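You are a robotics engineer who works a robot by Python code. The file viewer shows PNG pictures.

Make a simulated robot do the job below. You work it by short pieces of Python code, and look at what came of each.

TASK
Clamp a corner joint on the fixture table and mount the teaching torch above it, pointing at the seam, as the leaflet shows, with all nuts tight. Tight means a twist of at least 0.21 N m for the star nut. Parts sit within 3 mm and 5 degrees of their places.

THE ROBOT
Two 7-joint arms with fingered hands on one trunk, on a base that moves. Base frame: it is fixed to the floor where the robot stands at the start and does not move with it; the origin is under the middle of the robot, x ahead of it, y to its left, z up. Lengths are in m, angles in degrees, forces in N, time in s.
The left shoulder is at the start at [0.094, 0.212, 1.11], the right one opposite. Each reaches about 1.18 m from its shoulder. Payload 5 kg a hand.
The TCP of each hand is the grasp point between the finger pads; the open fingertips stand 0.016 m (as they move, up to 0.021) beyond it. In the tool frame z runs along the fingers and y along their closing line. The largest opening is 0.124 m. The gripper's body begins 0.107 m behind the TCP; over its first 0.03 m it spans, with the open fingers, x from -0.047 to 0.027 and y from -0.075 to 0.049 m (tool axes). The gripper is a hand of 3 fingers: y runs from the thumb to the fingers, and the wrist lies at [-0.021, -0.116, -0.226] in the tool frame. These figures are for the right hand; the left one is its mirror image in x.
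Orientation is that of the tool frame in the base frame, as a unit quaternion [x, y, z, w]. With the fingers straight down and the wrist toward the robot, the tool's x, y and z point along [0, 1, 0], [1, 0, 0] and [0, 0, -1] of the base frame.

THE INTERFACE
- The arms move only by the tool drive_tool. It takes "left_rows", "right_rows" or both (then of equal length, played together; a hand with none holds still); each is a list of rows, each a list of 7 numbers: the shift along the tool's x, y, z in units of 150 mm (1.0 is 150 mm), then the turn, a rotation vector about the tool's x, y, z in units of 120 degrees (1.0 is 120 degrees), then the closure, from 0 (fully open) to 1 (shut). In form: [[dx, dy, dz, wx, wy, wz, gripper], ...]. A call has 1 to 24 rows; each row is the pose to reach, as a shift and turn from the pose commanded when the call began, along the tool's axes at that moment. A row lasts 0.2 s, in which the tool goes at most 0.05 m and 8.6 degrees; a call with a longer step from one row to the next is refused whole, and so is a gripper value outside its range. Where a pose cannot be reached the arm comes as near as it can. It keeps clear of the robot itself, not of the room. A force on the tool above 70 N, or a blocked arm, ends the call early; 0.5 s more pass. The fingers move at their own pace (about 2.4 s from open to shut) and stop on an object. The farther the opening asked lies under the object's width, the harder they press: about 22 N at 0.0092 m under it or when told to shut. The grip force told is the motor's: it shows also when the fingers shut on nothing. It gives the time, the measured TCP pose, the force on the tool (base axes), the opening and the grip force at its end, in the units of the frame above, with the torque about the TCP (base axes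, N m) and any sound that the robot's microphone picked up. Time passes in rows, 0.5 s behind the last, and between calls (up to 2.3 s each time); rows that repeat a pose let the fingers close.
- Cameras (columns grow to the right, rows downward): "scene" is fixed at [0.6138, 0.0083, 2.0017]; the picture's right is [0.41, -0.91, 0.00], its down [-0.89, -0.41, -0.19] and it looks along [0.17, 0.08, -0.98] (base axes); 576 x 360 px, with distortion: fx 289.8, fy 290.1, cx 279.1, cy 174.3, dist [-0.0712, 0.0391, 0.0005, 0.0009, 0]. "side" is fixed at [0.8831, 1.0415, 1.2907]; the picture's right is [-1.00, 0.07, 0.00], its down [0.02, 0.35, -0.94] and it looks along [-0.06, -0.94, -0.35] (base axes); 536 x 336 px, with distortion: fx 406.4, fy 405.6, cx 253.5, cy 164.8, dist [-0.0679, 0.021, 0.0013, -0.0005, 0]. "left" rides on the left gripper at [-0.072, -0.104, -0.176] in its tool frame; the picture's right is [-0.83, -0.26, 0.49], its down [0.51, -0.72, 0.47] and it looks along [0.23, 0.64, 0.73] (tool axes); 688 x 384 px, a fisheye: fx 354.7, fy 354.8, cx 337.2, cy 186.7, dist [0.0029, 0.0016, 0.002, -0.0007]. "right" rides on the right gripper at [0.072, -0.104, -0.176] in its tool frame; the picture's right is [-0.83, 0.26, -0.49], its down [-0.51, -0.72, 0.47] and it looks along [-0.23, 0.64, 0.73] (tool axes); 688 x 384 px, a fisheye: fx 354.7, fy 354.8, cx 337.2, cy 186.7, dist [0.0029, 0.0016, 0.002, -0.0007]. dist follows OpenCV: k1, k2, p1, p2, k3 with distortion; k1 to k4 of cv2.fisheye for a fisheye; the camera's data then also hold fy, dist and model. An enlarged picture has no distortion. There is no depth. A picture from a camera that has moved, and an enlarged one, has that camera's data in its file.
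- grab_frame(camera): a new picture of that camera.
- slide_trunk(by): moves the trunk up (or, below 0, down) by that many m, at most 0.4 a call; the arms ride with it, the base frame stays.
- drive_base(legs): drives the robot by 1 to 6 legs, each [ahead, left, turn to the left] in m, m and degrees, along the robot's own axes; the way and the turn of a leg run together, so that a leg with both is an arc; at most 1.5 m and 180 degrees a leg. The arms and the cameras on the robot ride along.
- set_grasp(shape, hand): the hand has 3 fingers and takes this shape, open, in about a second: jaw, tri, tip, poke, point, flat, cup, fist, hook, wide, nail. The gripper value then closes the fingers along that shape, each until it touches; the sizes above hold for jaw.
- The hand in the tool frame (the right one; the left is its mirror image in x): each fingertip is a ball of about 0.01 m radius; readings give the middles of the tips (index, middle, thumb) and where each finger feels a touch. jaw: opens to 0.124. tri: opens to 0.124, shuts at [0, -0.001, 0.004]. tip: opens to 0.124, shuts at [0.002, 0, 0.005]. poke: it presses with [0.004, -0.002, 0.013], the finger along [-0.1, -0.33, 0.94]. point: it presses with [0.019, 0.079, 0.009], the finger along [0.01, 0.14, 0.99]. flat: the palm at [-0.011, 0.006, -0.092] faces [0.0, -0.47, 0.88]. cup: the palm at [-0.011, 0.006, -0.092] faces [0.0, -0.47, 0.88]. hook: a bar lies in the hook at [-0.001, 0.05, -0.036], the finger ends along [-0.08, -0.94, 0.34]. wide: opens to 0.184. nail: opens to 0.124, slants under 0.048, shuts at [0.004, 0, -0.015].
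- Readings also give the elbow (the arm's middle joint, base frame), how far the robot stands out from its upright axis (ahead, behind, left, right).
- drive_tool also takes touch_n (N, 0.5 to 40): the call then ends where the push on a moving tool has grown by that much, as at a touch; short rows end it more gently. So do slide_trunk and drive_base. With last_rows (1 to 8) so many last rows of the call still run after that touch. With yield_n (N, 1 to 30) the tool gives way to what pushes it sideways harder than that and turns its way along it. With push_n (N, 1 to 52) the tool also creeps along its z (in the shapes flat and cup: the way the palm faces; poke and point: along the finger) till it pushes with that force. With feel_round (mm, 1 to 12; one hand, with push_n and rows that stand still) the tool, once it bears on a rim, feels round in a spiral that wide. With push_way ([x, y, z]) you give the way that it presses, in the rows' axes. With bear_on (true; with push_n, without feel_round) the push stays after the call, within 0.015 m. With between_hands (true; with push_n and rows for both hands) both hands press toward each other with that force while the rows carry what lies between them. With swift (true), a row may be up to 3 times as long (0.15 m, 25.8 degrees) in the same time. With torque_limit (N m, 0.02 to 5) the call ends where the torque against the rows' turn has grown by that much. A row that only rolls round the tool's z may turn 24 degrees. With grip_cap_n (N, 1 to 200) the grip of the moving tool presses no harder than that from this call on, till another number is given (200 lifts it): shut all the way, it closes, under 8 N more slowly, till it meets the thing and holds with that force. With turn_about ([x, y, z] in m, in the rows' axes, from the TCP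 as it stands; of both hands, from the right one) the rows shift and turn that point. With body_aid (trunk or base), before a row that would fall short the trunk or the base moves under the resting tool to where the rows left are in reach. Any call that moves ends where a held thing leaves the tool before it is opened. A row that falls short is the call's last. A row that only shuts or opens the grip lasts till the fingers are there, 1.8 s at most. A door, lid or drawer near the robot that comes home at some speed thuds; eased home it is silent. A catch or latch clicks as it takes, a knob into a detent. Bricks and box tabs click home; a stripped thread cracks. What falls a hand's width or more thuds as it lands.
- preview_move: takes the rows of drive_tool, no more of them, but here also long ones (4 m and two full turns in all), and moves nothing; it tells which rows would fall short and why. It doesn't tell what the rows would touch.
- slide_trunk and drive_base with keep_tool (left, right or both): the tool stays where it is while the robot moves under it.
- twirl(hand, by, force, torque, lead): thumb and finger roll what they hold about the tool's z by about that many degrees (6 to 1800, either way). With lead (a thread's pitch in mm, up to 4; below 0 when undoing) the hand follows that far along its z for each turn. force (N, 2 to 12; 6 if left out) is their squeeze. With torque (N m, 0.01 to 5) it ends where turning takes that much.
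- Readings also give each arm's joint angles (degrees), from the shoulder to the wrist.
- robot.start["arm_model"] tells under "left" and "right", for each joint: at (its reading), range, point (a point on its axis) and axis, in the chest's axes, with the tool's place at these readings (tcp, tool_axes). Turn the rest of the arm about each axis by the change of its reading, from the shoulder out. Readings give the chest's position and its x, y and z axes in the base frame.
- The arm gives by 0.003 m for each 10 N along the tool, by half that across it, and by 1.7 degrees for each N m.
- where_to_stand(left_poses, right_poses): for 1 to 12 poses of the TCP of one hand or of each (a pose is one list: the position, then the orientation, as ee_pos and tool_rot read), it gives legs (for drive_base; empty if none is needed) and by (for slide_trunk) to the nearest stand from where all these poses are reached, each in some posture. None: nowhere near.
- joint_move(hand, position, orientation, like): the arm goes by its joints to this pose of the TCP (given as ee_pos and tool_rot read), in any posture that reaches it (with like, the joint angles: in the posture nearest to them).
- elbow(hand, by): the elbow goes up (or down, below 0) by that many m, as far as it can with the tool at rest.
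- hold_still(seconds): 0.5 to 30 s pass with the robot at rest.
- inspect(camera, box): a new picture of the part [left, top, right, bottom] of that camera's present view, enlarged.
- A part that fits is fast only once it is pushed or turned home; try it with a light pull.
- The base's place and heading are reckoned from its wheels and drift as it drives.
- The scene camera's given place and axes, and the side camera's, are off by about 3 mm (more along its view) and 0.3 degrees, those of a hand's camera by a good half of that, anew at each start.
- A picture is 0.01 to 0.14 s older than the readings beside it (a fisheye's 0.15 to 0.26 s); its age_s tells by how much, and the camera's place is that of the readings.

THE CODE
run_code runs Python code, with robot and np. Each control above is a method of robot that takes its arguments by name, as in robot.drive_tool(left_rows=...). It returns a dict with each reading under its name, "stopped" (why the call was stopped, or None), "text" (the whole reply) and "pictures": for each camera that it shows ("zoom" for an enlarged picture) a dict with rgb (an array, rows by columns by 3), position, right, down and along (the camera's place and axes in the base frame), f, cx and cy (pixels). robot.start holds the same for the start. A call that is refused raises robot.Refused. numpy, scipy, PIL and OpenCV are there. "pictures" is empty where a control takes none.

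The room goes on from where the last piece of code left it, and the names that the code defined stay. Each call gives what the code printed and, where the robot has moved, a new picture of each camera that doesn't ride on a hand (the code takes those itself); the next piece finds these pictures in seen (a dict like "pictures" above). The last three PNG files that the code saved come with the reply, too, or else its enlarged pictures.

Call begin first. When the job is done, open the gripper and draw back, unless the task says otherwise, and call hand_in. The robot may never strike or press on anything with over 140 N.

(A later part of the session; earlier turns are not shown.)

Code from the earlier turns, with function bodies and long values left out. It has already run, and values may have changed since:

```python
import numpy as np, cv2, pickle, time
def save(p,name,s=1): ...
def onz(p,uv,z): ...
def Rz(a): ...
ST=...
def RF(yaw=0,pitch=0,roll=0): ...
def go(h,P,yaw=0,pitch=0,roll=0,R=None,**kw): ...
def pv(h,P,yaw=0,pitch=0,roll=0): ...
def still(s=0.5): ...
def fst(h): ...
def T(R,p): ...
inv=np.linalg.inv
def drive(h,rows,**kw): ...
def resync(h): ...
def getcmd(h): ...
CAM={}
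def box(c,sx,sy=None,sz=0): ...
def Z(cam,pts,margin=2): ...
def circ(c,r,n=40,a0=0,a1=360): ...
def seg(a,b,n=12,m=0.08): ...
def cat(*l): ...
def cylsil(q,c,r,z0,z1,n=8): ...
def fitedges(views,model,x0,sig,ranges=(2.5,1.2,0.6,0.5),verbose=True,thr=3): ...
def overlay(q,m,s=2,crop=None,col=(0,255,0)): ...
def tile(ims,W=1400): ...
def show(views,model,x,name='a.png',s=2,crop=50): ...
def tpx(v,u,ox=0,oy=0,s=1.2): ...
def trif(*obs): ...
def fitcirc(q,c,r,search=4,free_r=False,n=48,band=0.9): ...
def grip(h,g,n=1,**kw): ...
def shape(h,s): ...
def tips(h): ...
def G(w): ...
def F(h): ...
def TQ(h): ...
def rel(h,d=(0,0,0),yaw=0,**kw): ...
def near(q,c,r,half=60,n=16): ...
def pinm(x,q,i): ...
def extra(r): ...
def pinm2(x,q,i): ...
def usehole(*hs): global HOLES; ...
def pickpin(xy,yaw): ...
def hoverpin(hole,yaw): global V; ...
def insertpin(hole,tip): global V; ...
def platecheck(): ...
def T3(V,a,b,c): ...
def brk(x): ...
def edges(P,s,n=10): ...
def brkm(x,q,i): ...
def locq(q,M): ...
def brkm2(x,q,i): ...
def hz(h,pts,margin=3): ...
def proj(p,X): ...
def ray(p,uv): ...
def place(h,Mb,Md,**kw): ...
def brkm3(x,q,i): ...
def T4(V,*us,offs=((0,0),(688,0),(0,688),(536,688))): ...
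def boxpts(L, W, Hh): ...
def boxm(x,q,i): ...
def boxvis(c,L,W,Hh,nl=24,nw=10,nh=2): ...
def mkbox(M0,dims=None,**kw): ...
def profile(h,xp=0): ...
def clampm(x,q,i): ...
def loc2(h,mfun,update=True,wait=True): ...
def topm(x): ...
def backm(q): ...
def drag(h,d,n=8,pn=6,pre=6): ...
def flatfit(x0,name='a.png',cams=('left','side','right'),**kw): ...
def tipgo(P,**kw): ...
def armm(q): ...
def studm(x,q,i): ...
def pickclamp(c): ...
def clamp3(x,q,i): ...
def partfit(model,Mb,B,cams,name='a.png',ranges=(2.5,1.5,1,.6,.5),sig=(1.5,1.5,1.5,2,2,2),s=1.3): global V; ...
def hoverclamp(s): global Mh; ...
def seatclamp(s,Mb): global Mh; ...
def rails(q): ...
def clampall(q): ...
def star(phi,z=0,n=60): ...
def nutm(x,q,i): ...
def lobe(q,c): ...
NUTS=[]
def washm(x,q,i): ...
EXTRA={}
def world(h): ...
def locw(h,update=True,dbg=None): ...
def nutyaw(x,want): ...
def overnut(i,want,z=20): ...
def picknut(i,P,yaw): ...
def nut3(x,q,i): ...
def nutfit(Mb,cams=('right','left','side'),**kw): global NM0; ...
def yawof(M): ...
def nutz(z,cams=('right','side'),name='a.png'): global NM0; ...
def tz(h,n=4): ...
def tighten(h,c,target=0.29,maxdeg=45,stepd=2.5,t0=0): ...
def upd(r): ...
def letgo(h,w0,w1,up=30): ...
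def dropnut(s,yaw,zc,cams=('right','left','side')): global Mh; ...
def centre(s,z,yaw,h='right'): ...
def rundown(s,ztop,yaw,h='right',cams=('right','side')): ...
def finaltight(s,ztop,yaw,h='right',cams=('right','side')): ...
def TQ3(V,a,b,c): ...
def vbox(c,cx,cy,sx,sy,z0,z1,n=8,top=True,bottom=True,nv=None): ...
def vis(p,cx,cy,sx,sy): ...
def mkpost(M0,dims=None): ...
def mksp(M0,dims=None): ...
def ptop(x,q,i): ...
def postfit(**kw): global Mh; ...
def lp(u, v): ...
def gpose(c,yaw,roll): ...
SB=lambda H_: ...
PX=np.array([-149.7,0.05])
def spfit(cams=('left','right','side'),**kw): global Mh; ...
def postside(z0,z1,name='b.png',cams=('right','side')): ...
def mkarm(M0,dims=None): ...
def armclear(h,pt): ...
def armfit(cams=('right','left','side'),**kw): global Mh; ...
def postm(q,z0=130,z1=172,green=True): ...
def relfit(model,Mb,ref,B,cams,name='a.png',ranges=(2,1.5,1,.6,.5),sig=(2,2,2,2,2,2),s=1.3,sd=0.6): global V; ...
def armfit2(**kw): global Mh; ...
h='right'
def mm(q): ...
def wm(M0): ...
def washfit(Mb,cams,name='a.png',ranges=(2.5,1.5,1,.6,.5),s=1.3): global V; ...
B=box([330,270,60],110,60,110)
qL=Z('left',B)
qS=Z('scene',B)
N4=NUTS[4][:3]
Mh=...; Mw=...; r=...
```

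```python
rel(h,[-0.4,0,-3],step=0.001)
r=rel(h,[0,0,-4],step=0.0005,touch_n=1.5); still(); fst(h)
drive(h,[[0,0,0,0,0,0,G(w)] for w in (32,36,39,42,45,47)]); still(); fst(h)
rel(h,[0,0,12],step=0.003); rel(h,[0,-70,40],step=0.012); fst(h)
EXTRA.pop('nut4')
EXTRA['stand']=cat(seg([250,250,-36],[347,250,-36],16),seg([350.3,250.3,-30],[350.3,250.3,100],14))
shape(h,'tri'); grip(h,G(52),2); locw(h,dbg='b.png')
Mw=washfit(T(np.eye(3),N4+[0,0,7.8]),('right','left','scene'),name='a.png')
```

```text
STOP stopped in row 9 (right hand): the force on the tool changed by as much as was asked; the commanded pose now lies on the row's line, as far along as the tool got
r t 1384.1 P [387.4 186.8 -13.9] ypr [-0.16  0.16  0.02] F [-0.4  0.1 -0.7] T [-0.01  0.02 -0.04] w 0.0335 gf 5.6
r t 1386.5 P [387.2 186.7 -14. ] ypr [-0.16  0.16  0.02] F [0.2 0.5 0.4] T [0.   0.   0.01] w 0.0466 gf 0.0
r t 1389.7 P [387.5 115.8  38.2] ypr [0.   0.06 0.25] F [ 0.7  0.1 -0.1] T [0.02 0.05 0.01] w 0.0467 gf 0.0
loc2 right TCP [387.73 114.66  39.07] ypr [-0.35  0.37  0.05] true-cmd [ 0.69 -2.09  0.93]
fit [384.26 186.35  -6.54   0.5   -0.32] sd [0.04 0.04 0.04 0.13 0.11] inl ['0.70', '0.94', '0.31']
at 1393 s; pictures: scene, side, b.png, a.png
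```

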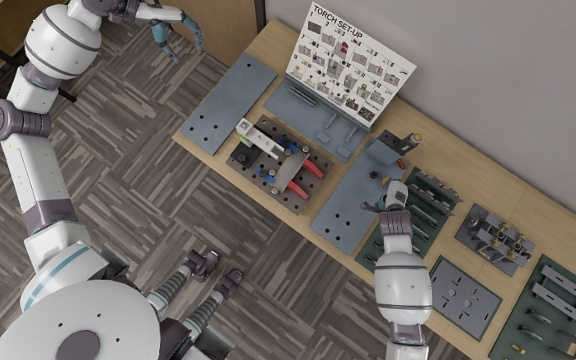

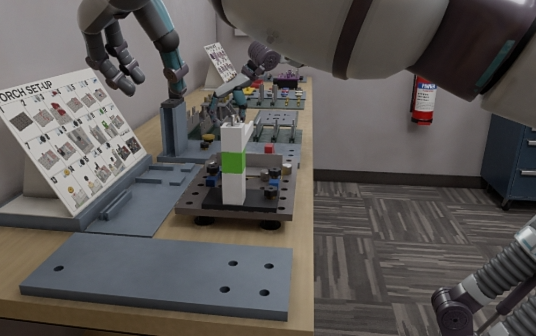

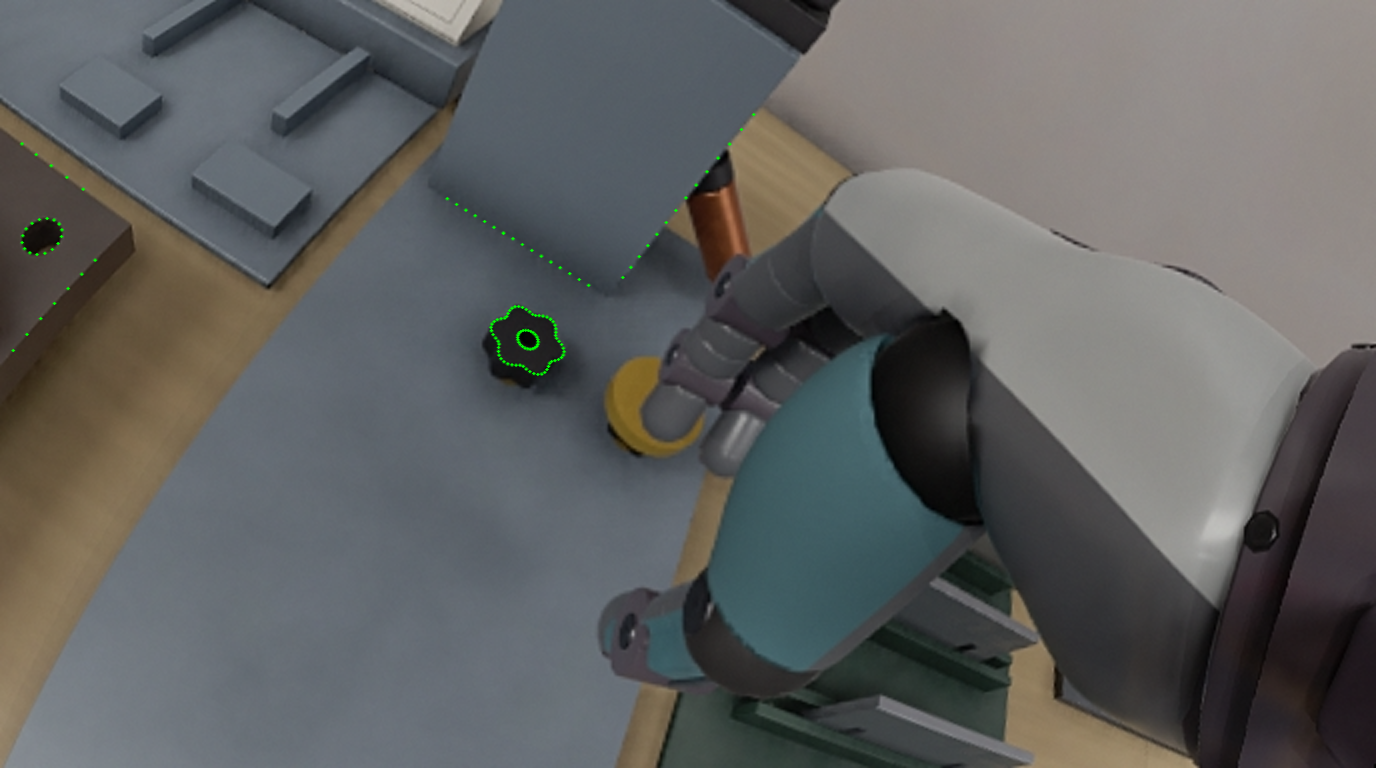

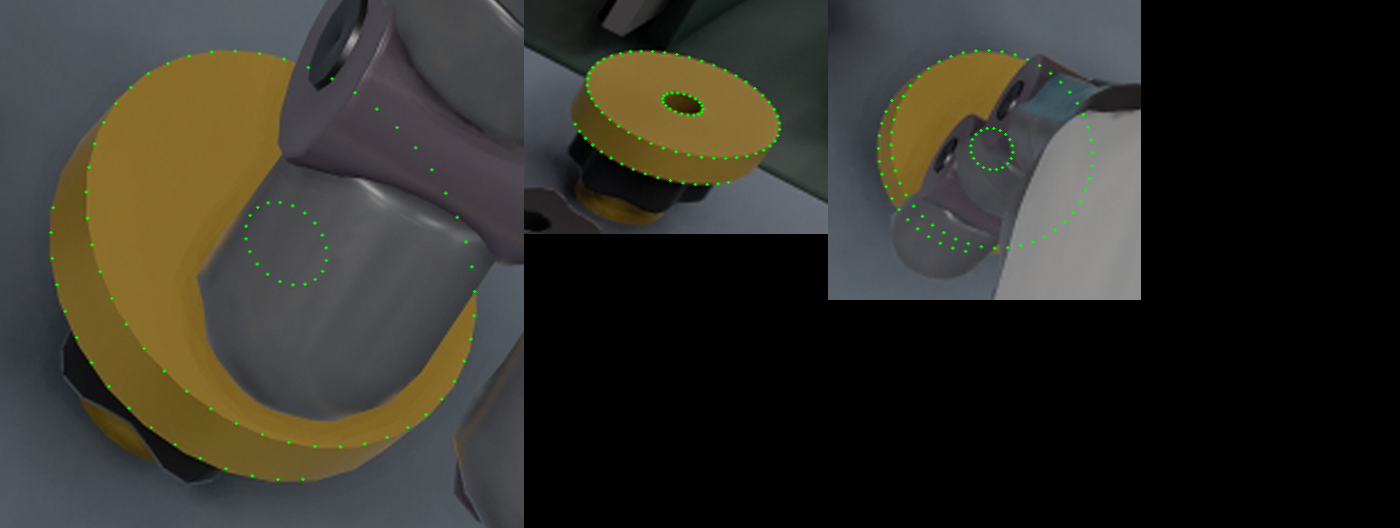

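```python
WC=Mw[:3,3].copy()
EXTRA['wash']=cat(circ(WC,20.94,48),circ(WC,4.39,20))
Pw=np.array([WC[0],WC[1],0])-RF(0)@np.array([0,-0.5,0])
r=go(h,Pw+[0,0,22],0,step=0.008,touch_n=3); locw(h)
r=go(h,Pw+[0,0,-6.3],0,step=0.002,touch_n=2); fst(h); locw(h,dbg='b.png')
if not r['stopped']:
    go(h,Pw+[0,0,-6.4],0,step=0.001)
    drive(h,[[0,0,0,0,0,0,G(w)] for w in (48,45,43,41,39,37)],grip_cap_n=12); grip(h,1,3,grip_cap_n=12); still(); fst(h); print(tips(h),ST.get('right_touch'))
    EXTRA.pop('wash'); Mh=inv(getcmd(h))@Mw
    rel(h,[0,0,10],step=0.002); still(2); fst(h); print(tips(h),ST.get('right_touch')); locw(h)
    Mw=washfit(CAM[h][2]@Mh,('right','left'),name='a.png'); Mh=inv(CAM[h][2])@Mw; print(np.round(Mh[:3,3],2))
```

```text
loc2 right TCP [384.84 186.61  23.37] ypr [ 0.13  0.54 -0.14] true-cmd [ 0.57 -0.23  1.37]
r t 1400.7 P [384.  188.3  -8.8] ypr [ 0.01 -0.69  0.42] F [-0.5  0.3 -0.8] T [-0.01 -0.03 -0.03] w 0.052 gf 0.0
loc2 right TCP [383.86 186.89  -5.83] ypr [0.2  0.25 0.07] true-cmd [-0.41  0.04  0.47]
r t 1404.8 P [384.  188.1  -8.6] ypr [ 0.   -1.07  0.14] F [ 0.2 -1.   0.3] T [0.01 0.   0.  ] w 0.0368 gf 11.7
[[12.0, 27.2, 4.5], [-13.0, 27.3, 3.6], [0.5, -26.8, 3.1]] [[0.01, 0.0204, 0.0046], [-0.0104, 0.0202, 0.0034], [-0.0007, -0.0191, 0.0026]]
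r t 1408.5 P [383.7 186.6   0.2] ypr [ 0.01 -1.16  0.21] F [ 0.3  0.5 -1.4] T [0.01 0.02 0.03] w 0.0367 gf 12.0
[[12.0, 27.2, 4.5], [-13.0, 27.3, 3.6], [0.5, -26.8, 3.1]] [[0.0102, 0.0201, 0.005], [-0.0099, 0.0202, 0.0037], [-0.0009, -0.0186, 0.0025]]
loc2 right TCP [383.99 186.41   4.09] ypr [ 0.34  0.05 -0.17] true-cmd [-0.27 -0.44  0.49]
fit [382.18 184.38   5.14  -3.77  -0.24] sd [0.08 0.09 0.11 0.44 0.33] inl ['0.27', '0.11']
[ 1.82 -2.02 -1.06]
at 1409 s; pictures: scene, side, b.png, a.png
```

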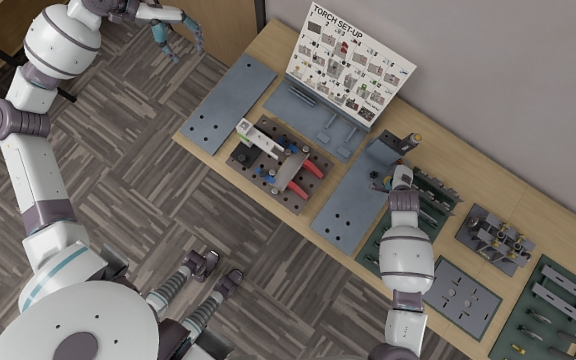

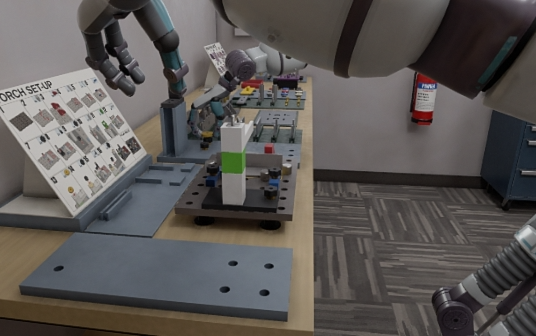

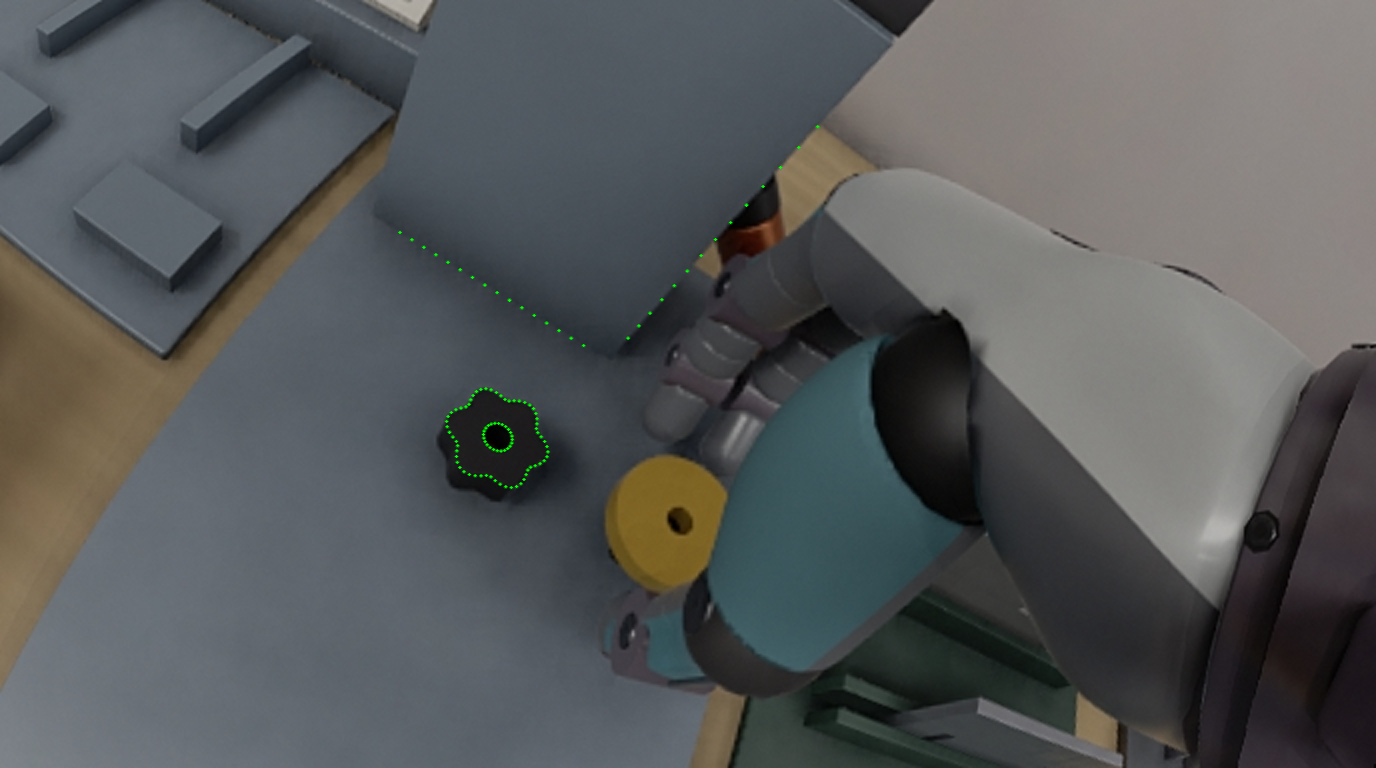

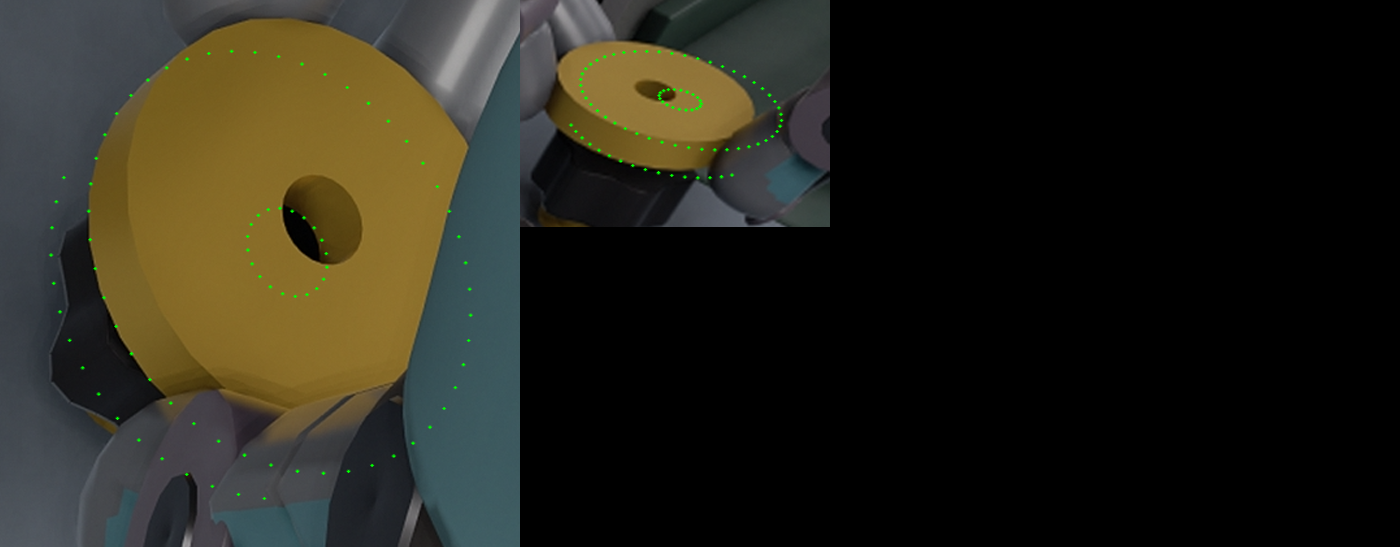

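```python
Mh=T(np.diag([-1,1,-1.]),[0,2.2,0])
Mw=washfit(CAM[h][2]@Mh,('right','left'),name='b.png'); Mh=inv(CAM[h][2])@Mw; print(np.round(Mh[:3,3],2))
rel(h,[0,-60,25],step=0.008); go(h,[300,60,120],0,step=0.015); go(h,[100,20,250],0,step=0.02); fst(h)
locw(h); locw('left')
x=NUTS[4]; Mn=nutfit(T(Rz(x[3]),x[:3]),('left','scene'),s=2,name='c.png')
go(h,[-100,0,250],0,step=0.02); go(h,[PX[0],-2,222],0,step=0.008); still(); fst(h); locw(h,dbg='b.png'); print(ST.get('right_touch'))
Mw=washfit(CAM[h][2]@Mh,('right','left','side'),name='a.png'); Mh=inv(CAM[h][2])@Mw; print(np.round(Mh[:3,3],2))
```

```text
fit [385.19 190.91   2.59  -1.7    0.34] sd [0.06 0.04 0.05 0.16 0.11] inl ['0.46', '0.96']
[-1.22  4.5   1.51]
WARN cmd-meas [-5.6  1.3  0.2]
WARN cmd-meas [-8.9  3.2 -3.2]
r t 1417.1 P [101.4  29.4 253.2] ypr [-0.48 -1.27  0.44] F [ 0.1 -0.3 -0.6] T [-0.04 -0.04 -0.04] w 0.0366 gf 11.9
loc2 right TCP [100.27  20.86 251.26] ypr [0.23 0.6  0.14] true-cmd [0.27 0.86 1.26]
loc2 left TCP [-401.41   59.37  301.69] ypr [-19.65   0.13 -30.08] true-cmd [ 0.22  0.19 -0.17]
fit [385.62 188.86 -15.25   0.88   1.46  45.93] sd [0.05 0.04 0.05 0.24 0.19 0.33] inl ['0.62', '0.51']
axis tilt [ 1.64 -0.24] bottom [384.99 188.95 -37.24]
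WARN cmd-meas [-9.6  1.7 -3.6]
WARN cmd-meas [-10.1   2.   -3.6]
r t 1423.3 P [-149.6    8.3  225.7] ypr [-0.64 -1.57  0.24] F [-0.2  0.2 -1.6] T [ 0.    0.03 -0.06] w 0.0359 gf 11.8
loc2 right TCP [-149.28   -2.05  223.53] ypr [-0.38  0.51  0.09] true-cmd [ 0.42 -0.05  1.53]
[[0.0104, 0.0186, 0.0049], [-0.0101, 0.0206, 0.0039], [-0.0016, -0.0203, 0.0027]]
fit [-148.13    1.41  222.64    1.7    -0.99] sd [0.06 0.05 0.06 0.18 0.21] inl ['0.61', '0.10', '0.11']
[-1.13  3.47  0.91]
at 1424 s; pictures: scene, side, c.png, b.png, a.png
```

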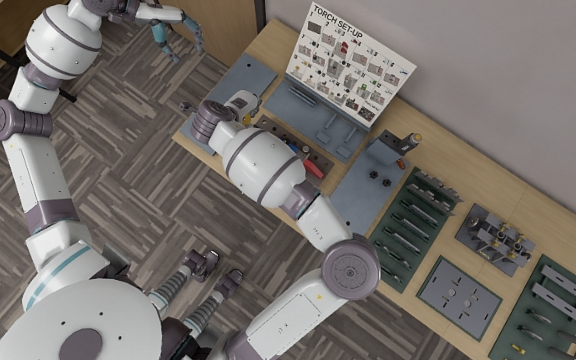

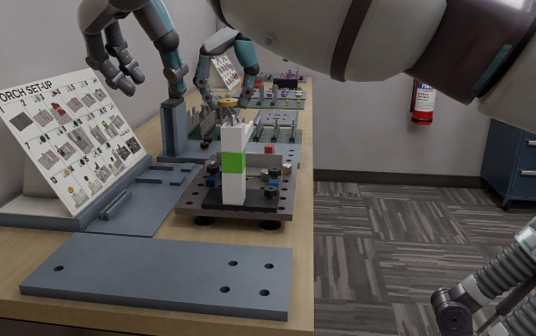

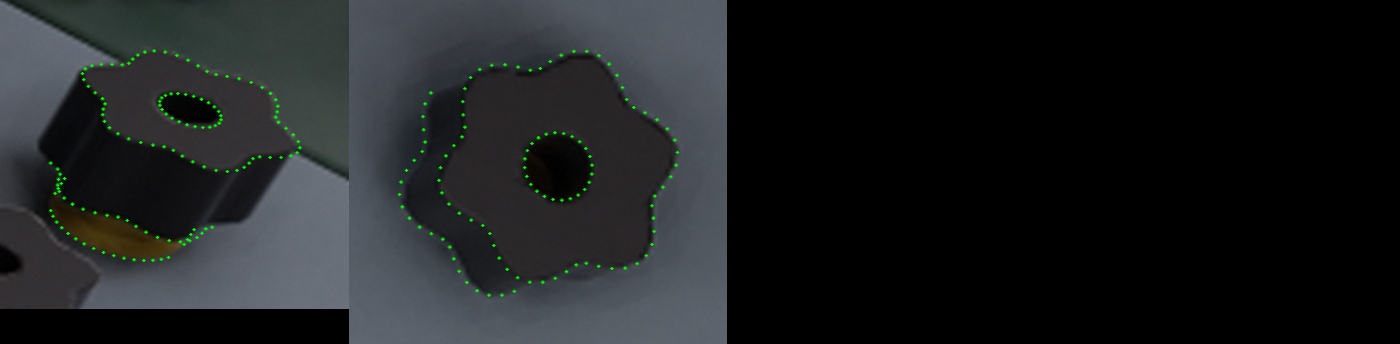

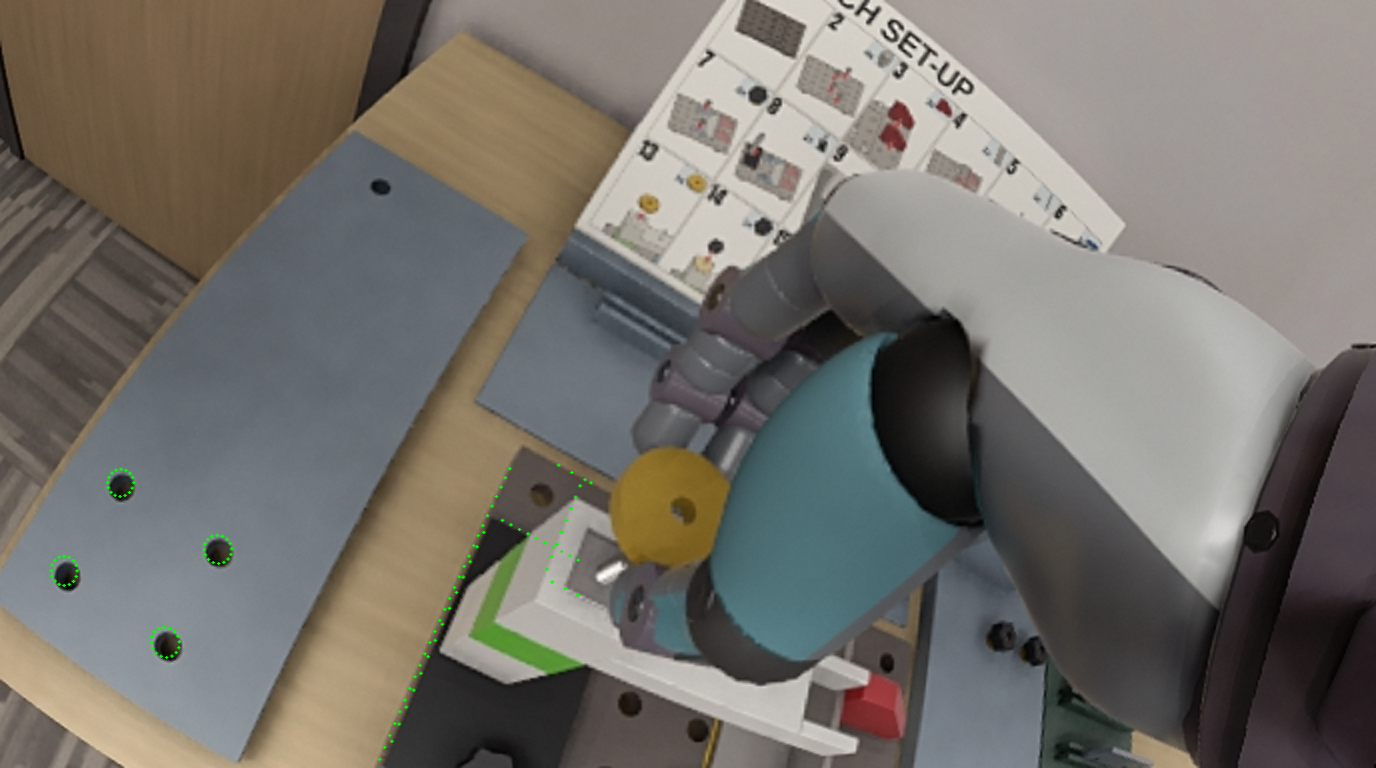

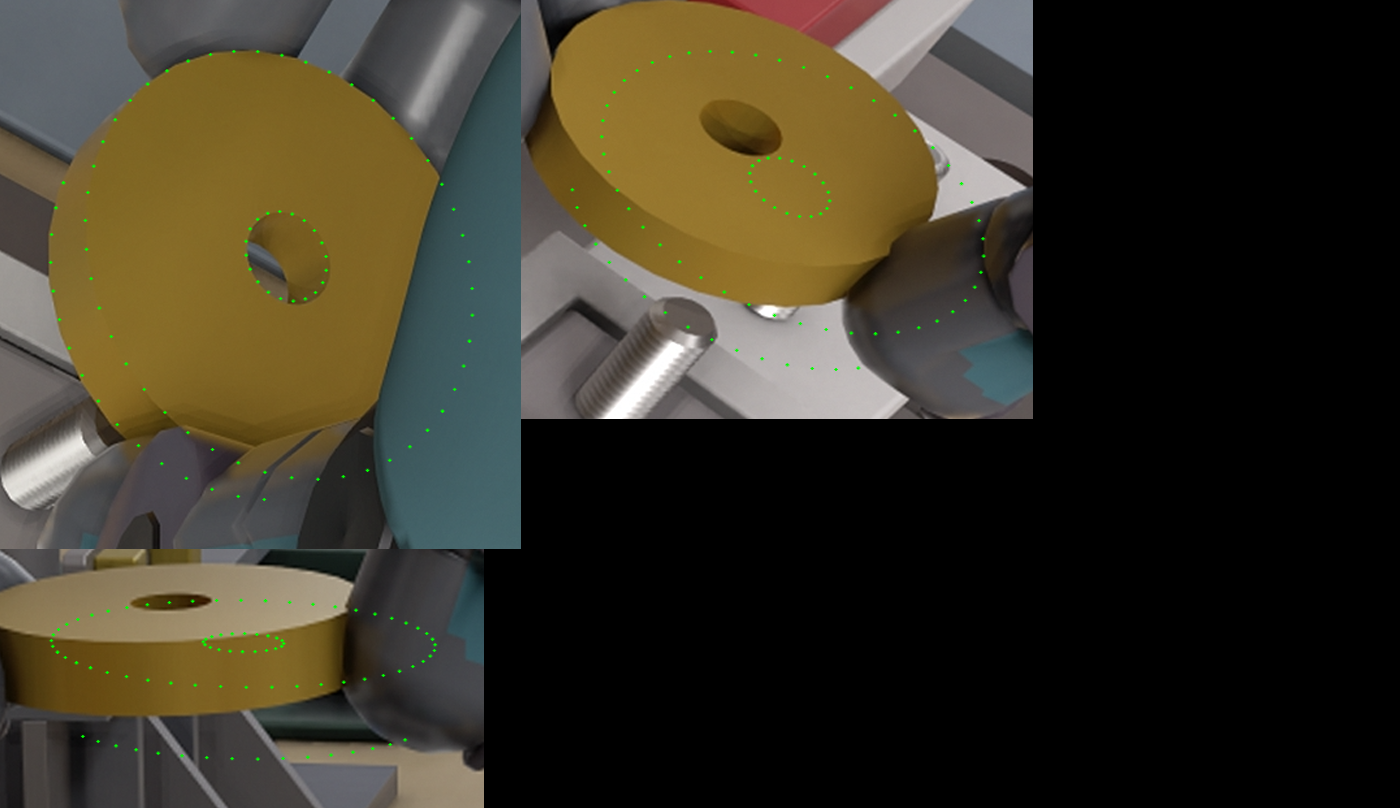

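```python
EXTRA.pop('stand'); resync(h); locw(h); locw(h,dbg='b.png'); fst(h)
Mh=T(np.diag([-1,1,-1.]),[0,2.2,0])
Mw=washfit(CAM[h][2]@Mh,('right','left','side'),name='a.png',ranges=(4,2.5,1.5,1,.6,.5)); Mh=inv(CAM[h][2])@Mw; print(np.round(Mh[:3,3],2))
```

```text
loc2 right TCP [-149.77    7.64  226.1 ] ypr [-0.85 -1.71  0.1 ] true-cmd [-0.24 -0.74  0.76]
loc2 right TCP [-150.08    7.53  226.59] ypr [-0.89 -1.71  0.02] true-cmd [-0.31 -0.11  0.49]
r t 1424.8 P [-149.6    8.4  225.4] ypr [-0.64 -1.57  0.24] F [ 0.5 -0.7 -1. ] T [-0.02 -0.   -0.02] w 0.0359 gf 12.3
fit [-149.71    9.15  227.27   -1.43   -0.37] sd [0.04 0.02 0.02 0.08 0.06] inl ['0.20', '0.98', '0.99']
[-0.35  1.61 -0.73]
at 1425 s; pictures: scene, side, b.png, a.png
```

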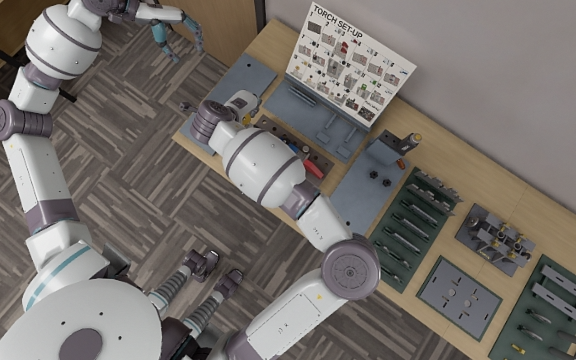

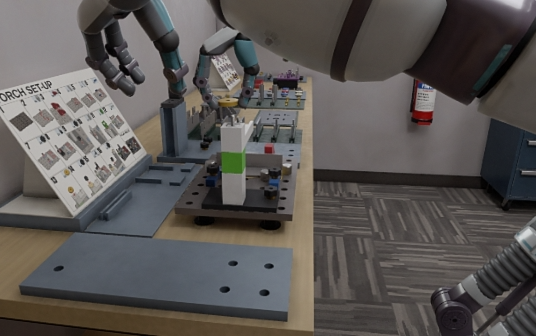

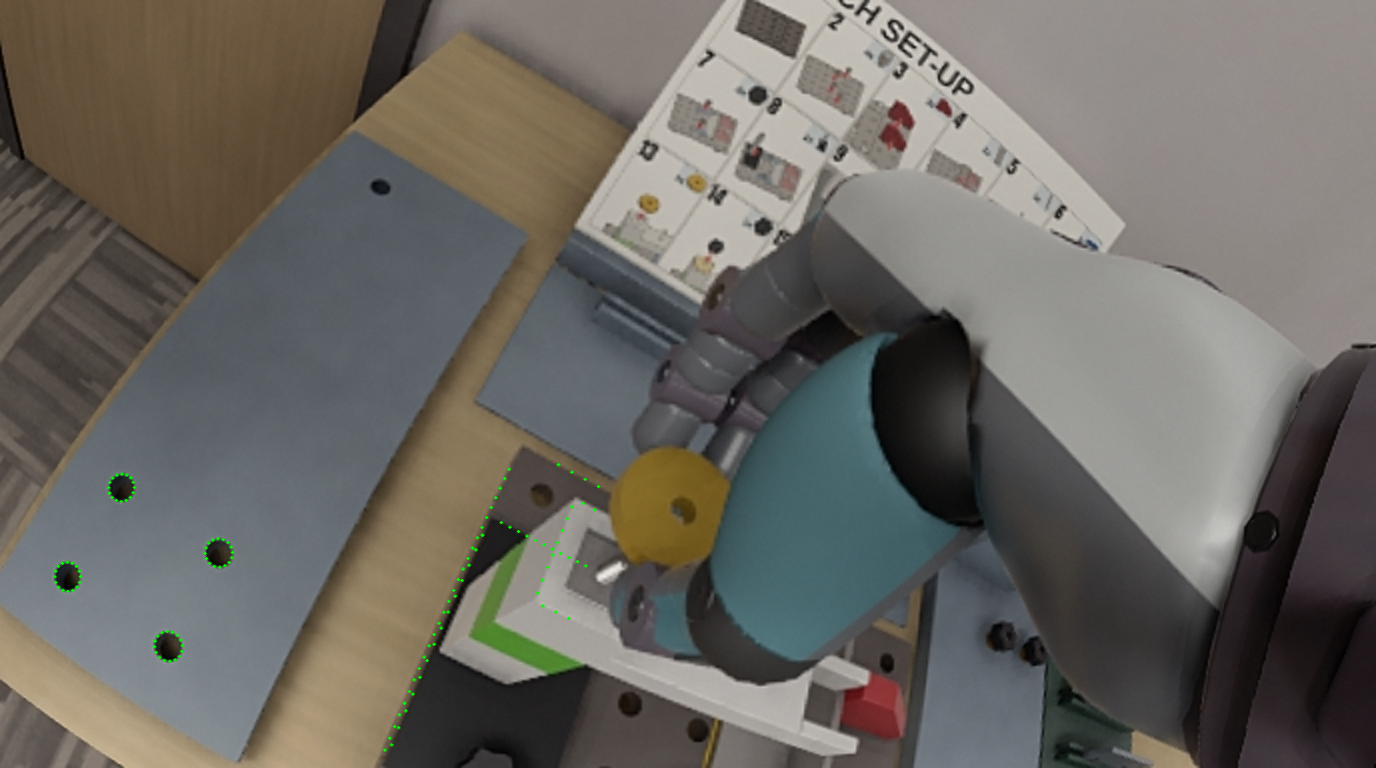

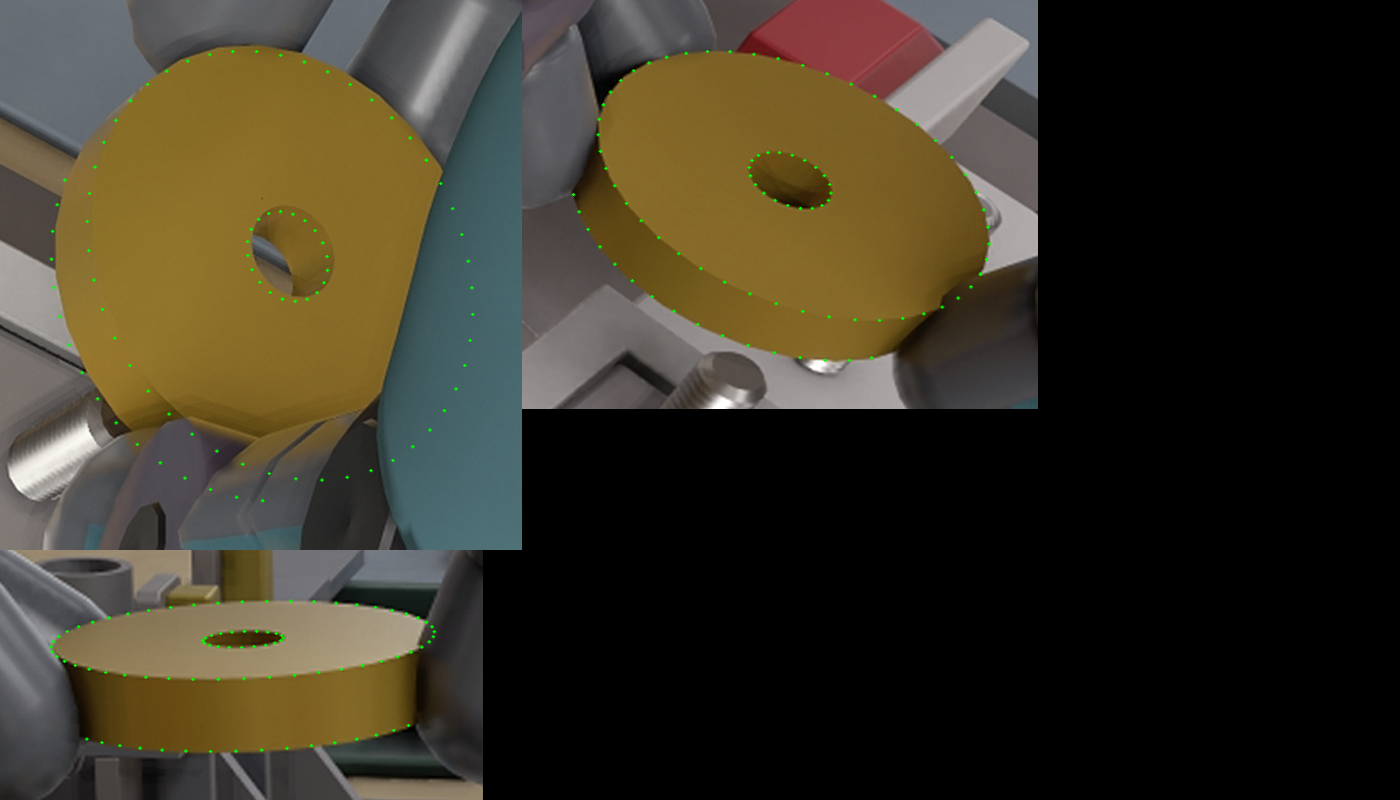

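```python
def studfit(c0,cams,L=16,name='b.png'):
    c0=np.array(c0,float); Vs=[Z(c,box(c0-[0,0,8],12,12,14)) for c in cams]
    m=lambda x,q,i: cat(circ(x[:3],2.9,20),cylsil(q,x[:2],3.85,x[2]-L,x[2]-2,10))
    x=fitedges(Vs,m,c0,[1,1,1],ranges=(1.5,1,.6,.4)); show(Vs,m,x,name,s=2); return x
SP=studfit([PX[0],PX[1],197.7],('left','side'))
Mw=washfit(Mw,('left','side')); Mh=inv(getcmd(h))@Mw
place(h,Mw,T(np.eye(3),[SP[0],SP[1],SP[2]+7.8+4]),step=0.002,astep=0.5); still(); fst(h)
Mw=washfit(getcmd(h)@Mh,('left','side')); Mh=inv(getcmd(h))@Mw; print('bottom',Mw[:3,3]-7.8*Mw[:3,2],'stud',SP)
```

```text
fit [-149.74    0.19  198.02] sd [0.07 0.02 0.05] inl ['0.82', '0.62']
fit [-149.7     9.11  227.24   -1.42   -0.41] sd [0.05 0.02 0.03 0.09 0.07] inl ['0.96', '0.95']
r t 1427.6 P [-150.6    0.   207.6] ypr [-0.64 -0.53  0.43] F [-0.3 -0.5 -1. ] T [-0.02 -0.01  0.01] w 0.0358 gf 12.0
fit [-150.01    0.06  209.09   -0.3    -0.18] sd [0.05 0.02 0.03 0.08 0.07] inl ['0.96', '0.98']
bottom [-149.9878    0.0212  201.2868] stud [-149.7441    0.1883  198.0213]
at 1428 s; pictures: scene, side, b.png, a.png
```

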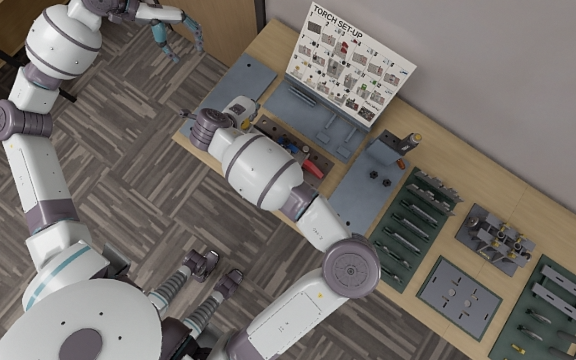

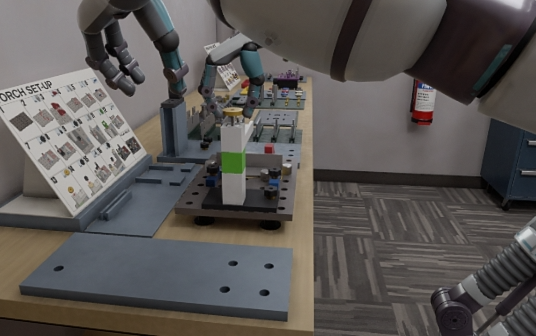

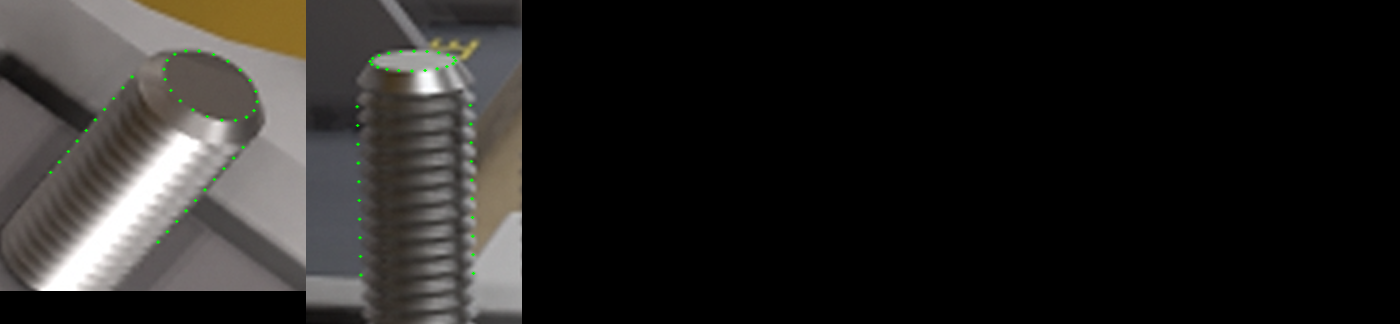

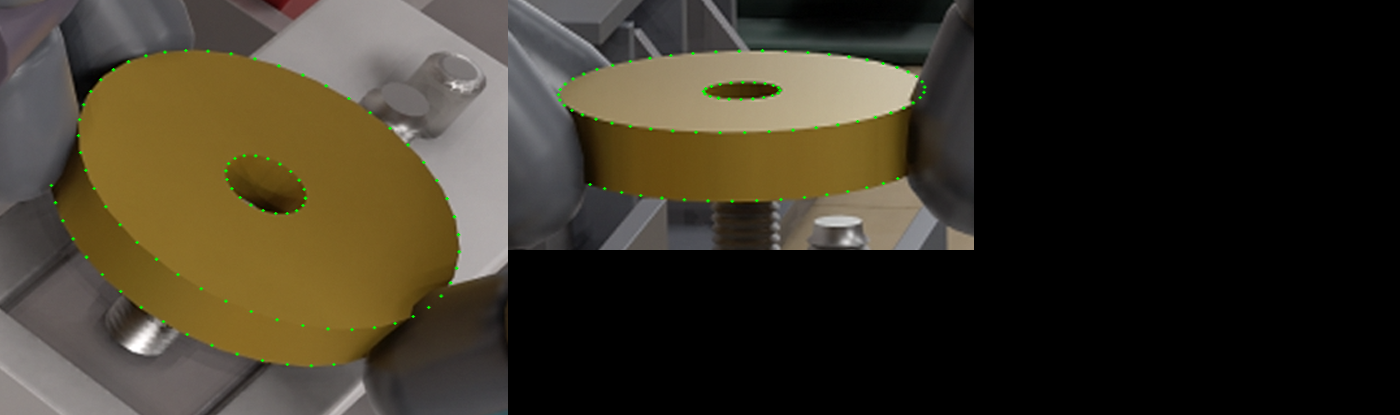

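```python
rel(h,[0.25,0.15,-0.5],step=0.001)
r=rel(h,[0,0,-12],step=0.0007,touch_n=2); still(); fst(h)
if not r['stopped']: r=rel(h,[0,0,-12],step=0.0007,touch_n=2); still(); fst(h)
Mw=washfit(getcmd(h)@Mh,('left','side')); print('bottom',Mw[:3,3]-7.8*Mw[:3,2], ST.get('right_touch'))
```

```text
r t 1432.5 P [-149.1   -0.8  194.5] ypr [-0.64 -0.53  0.43] F [ 0.1  0.4 -1. ] T [-0.01 -0.01  0.  ] w 0.0343 gf 11.8
STOP stopped in row 11 (right hand): the force on the tool changed by as much as was asked; the commanded pose now lies on the row's line, as far along as the tool got
r t 1435.8 P [-148.5   -0.3  189.1] ypr [-0.64 -0.37  0.45] F [-0.3  0.6  0. ] T [ 0.04 -0.    0.01] w 0.0343 gf 12.3
fit [-149.08    0.41  190.84    0.91   -0.42] sd [0.05 0.03 0.04 0.1  0.08] inl ['0.86', '0.90']
bottom [-149.0225    0.5336  183.0432] [[0.0098, 0.0192, 0.0053], [-0.0106, 0.0198, 0.0051], [-0.001, -0.0205, 0.0037]]
at 1436 s; pictures: scene, side, a.png
```

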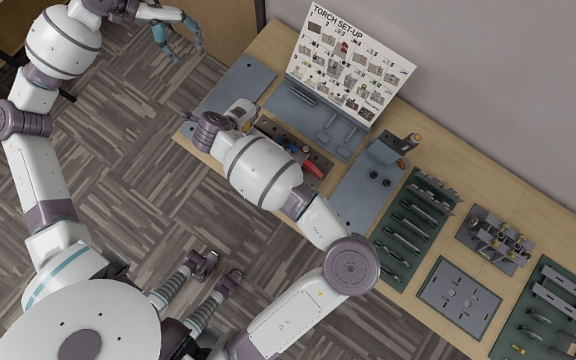

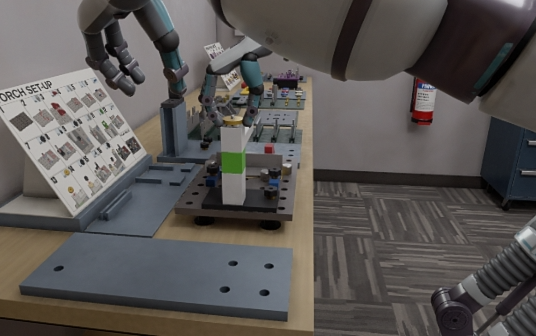

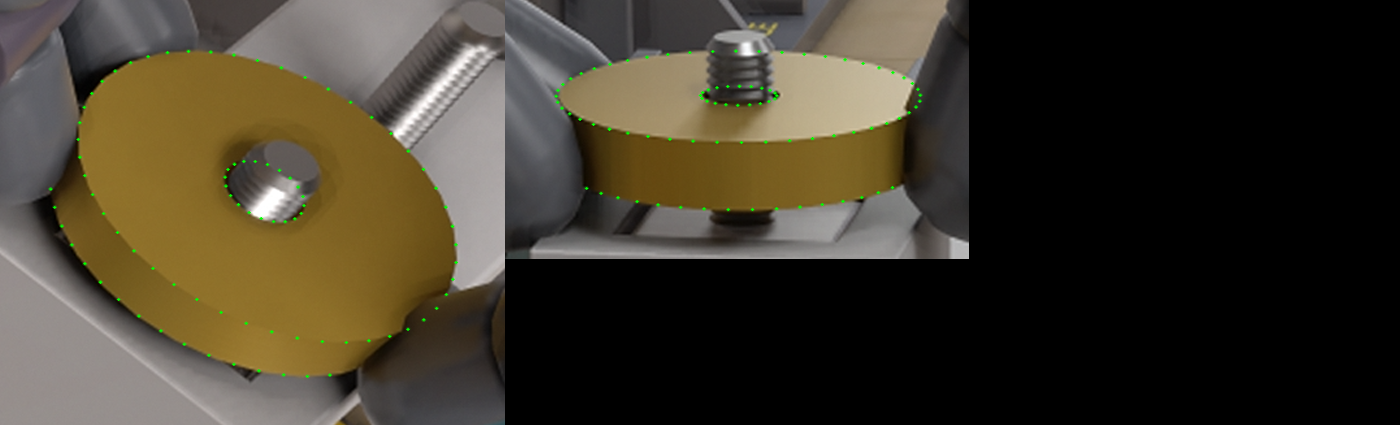

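```python
drive(h,[[0,0,0,0,0,0,G(w)] for w in (30,32,34,35,36,37,38,39,40,42,44,47,50)]); still(); fst(h)
r=rel(h,[0,0,25],step=0.004,touch_n=3); rel(h,[30,0,40],step=0.012); go(h,[100,-20,270],10,step=0.025); locw(h); fst(h)
Mw=washfit(T(np.eye(3),[PX[0],PX[1],185.2]),('right','left','side'))
shape(h,'tip'); grip(h,G(40),2)
x=NUTS[4]; Mn=nutfit(T(Rz(46),[385.4,188.5,-14.1]),('left','scene'),s=2,name='c.png')
```

```text
r t 1439.2 P [-148.5   -0.3  189. ] ypr [-0.64 -0.53  0.43] F [ 0.3  0.3 -0.1] T [ 0.02  0.01 -0.01] w 0.0503 gf 0.1
loc2 right TCP [101.13 -20.6  269.08] ypr [9.9  0.15 0.24] true-cmd [ 1.13 -0.6  -0.92]
r t 1445.8 P [100.9 -20.2 269.2] ypr [ 9.99 -0.    0.32] F [-0.4 -0.1 -0.1] T [ 0.02 -0.03  0.03] w 0.0503 gf 0.0
fit [-148.8     0.39  185.32   -0.04    0.61] sd [0.02 0.02 0.02 0.08 0.07] inl ['0.94', '0.90', '0.98']
fit [385.63 188.92 -15.26   0.81   1.52  46.06] sd [0.05 0.04 0.05 0.26 0.19 0.35] inl ['0.63', '0.61']
axis tilt [ 1.67 -0.15] bottom [384.98 188.98 -37.25]
at 1450 s; pictures: scene, side, a.png, c.png
```

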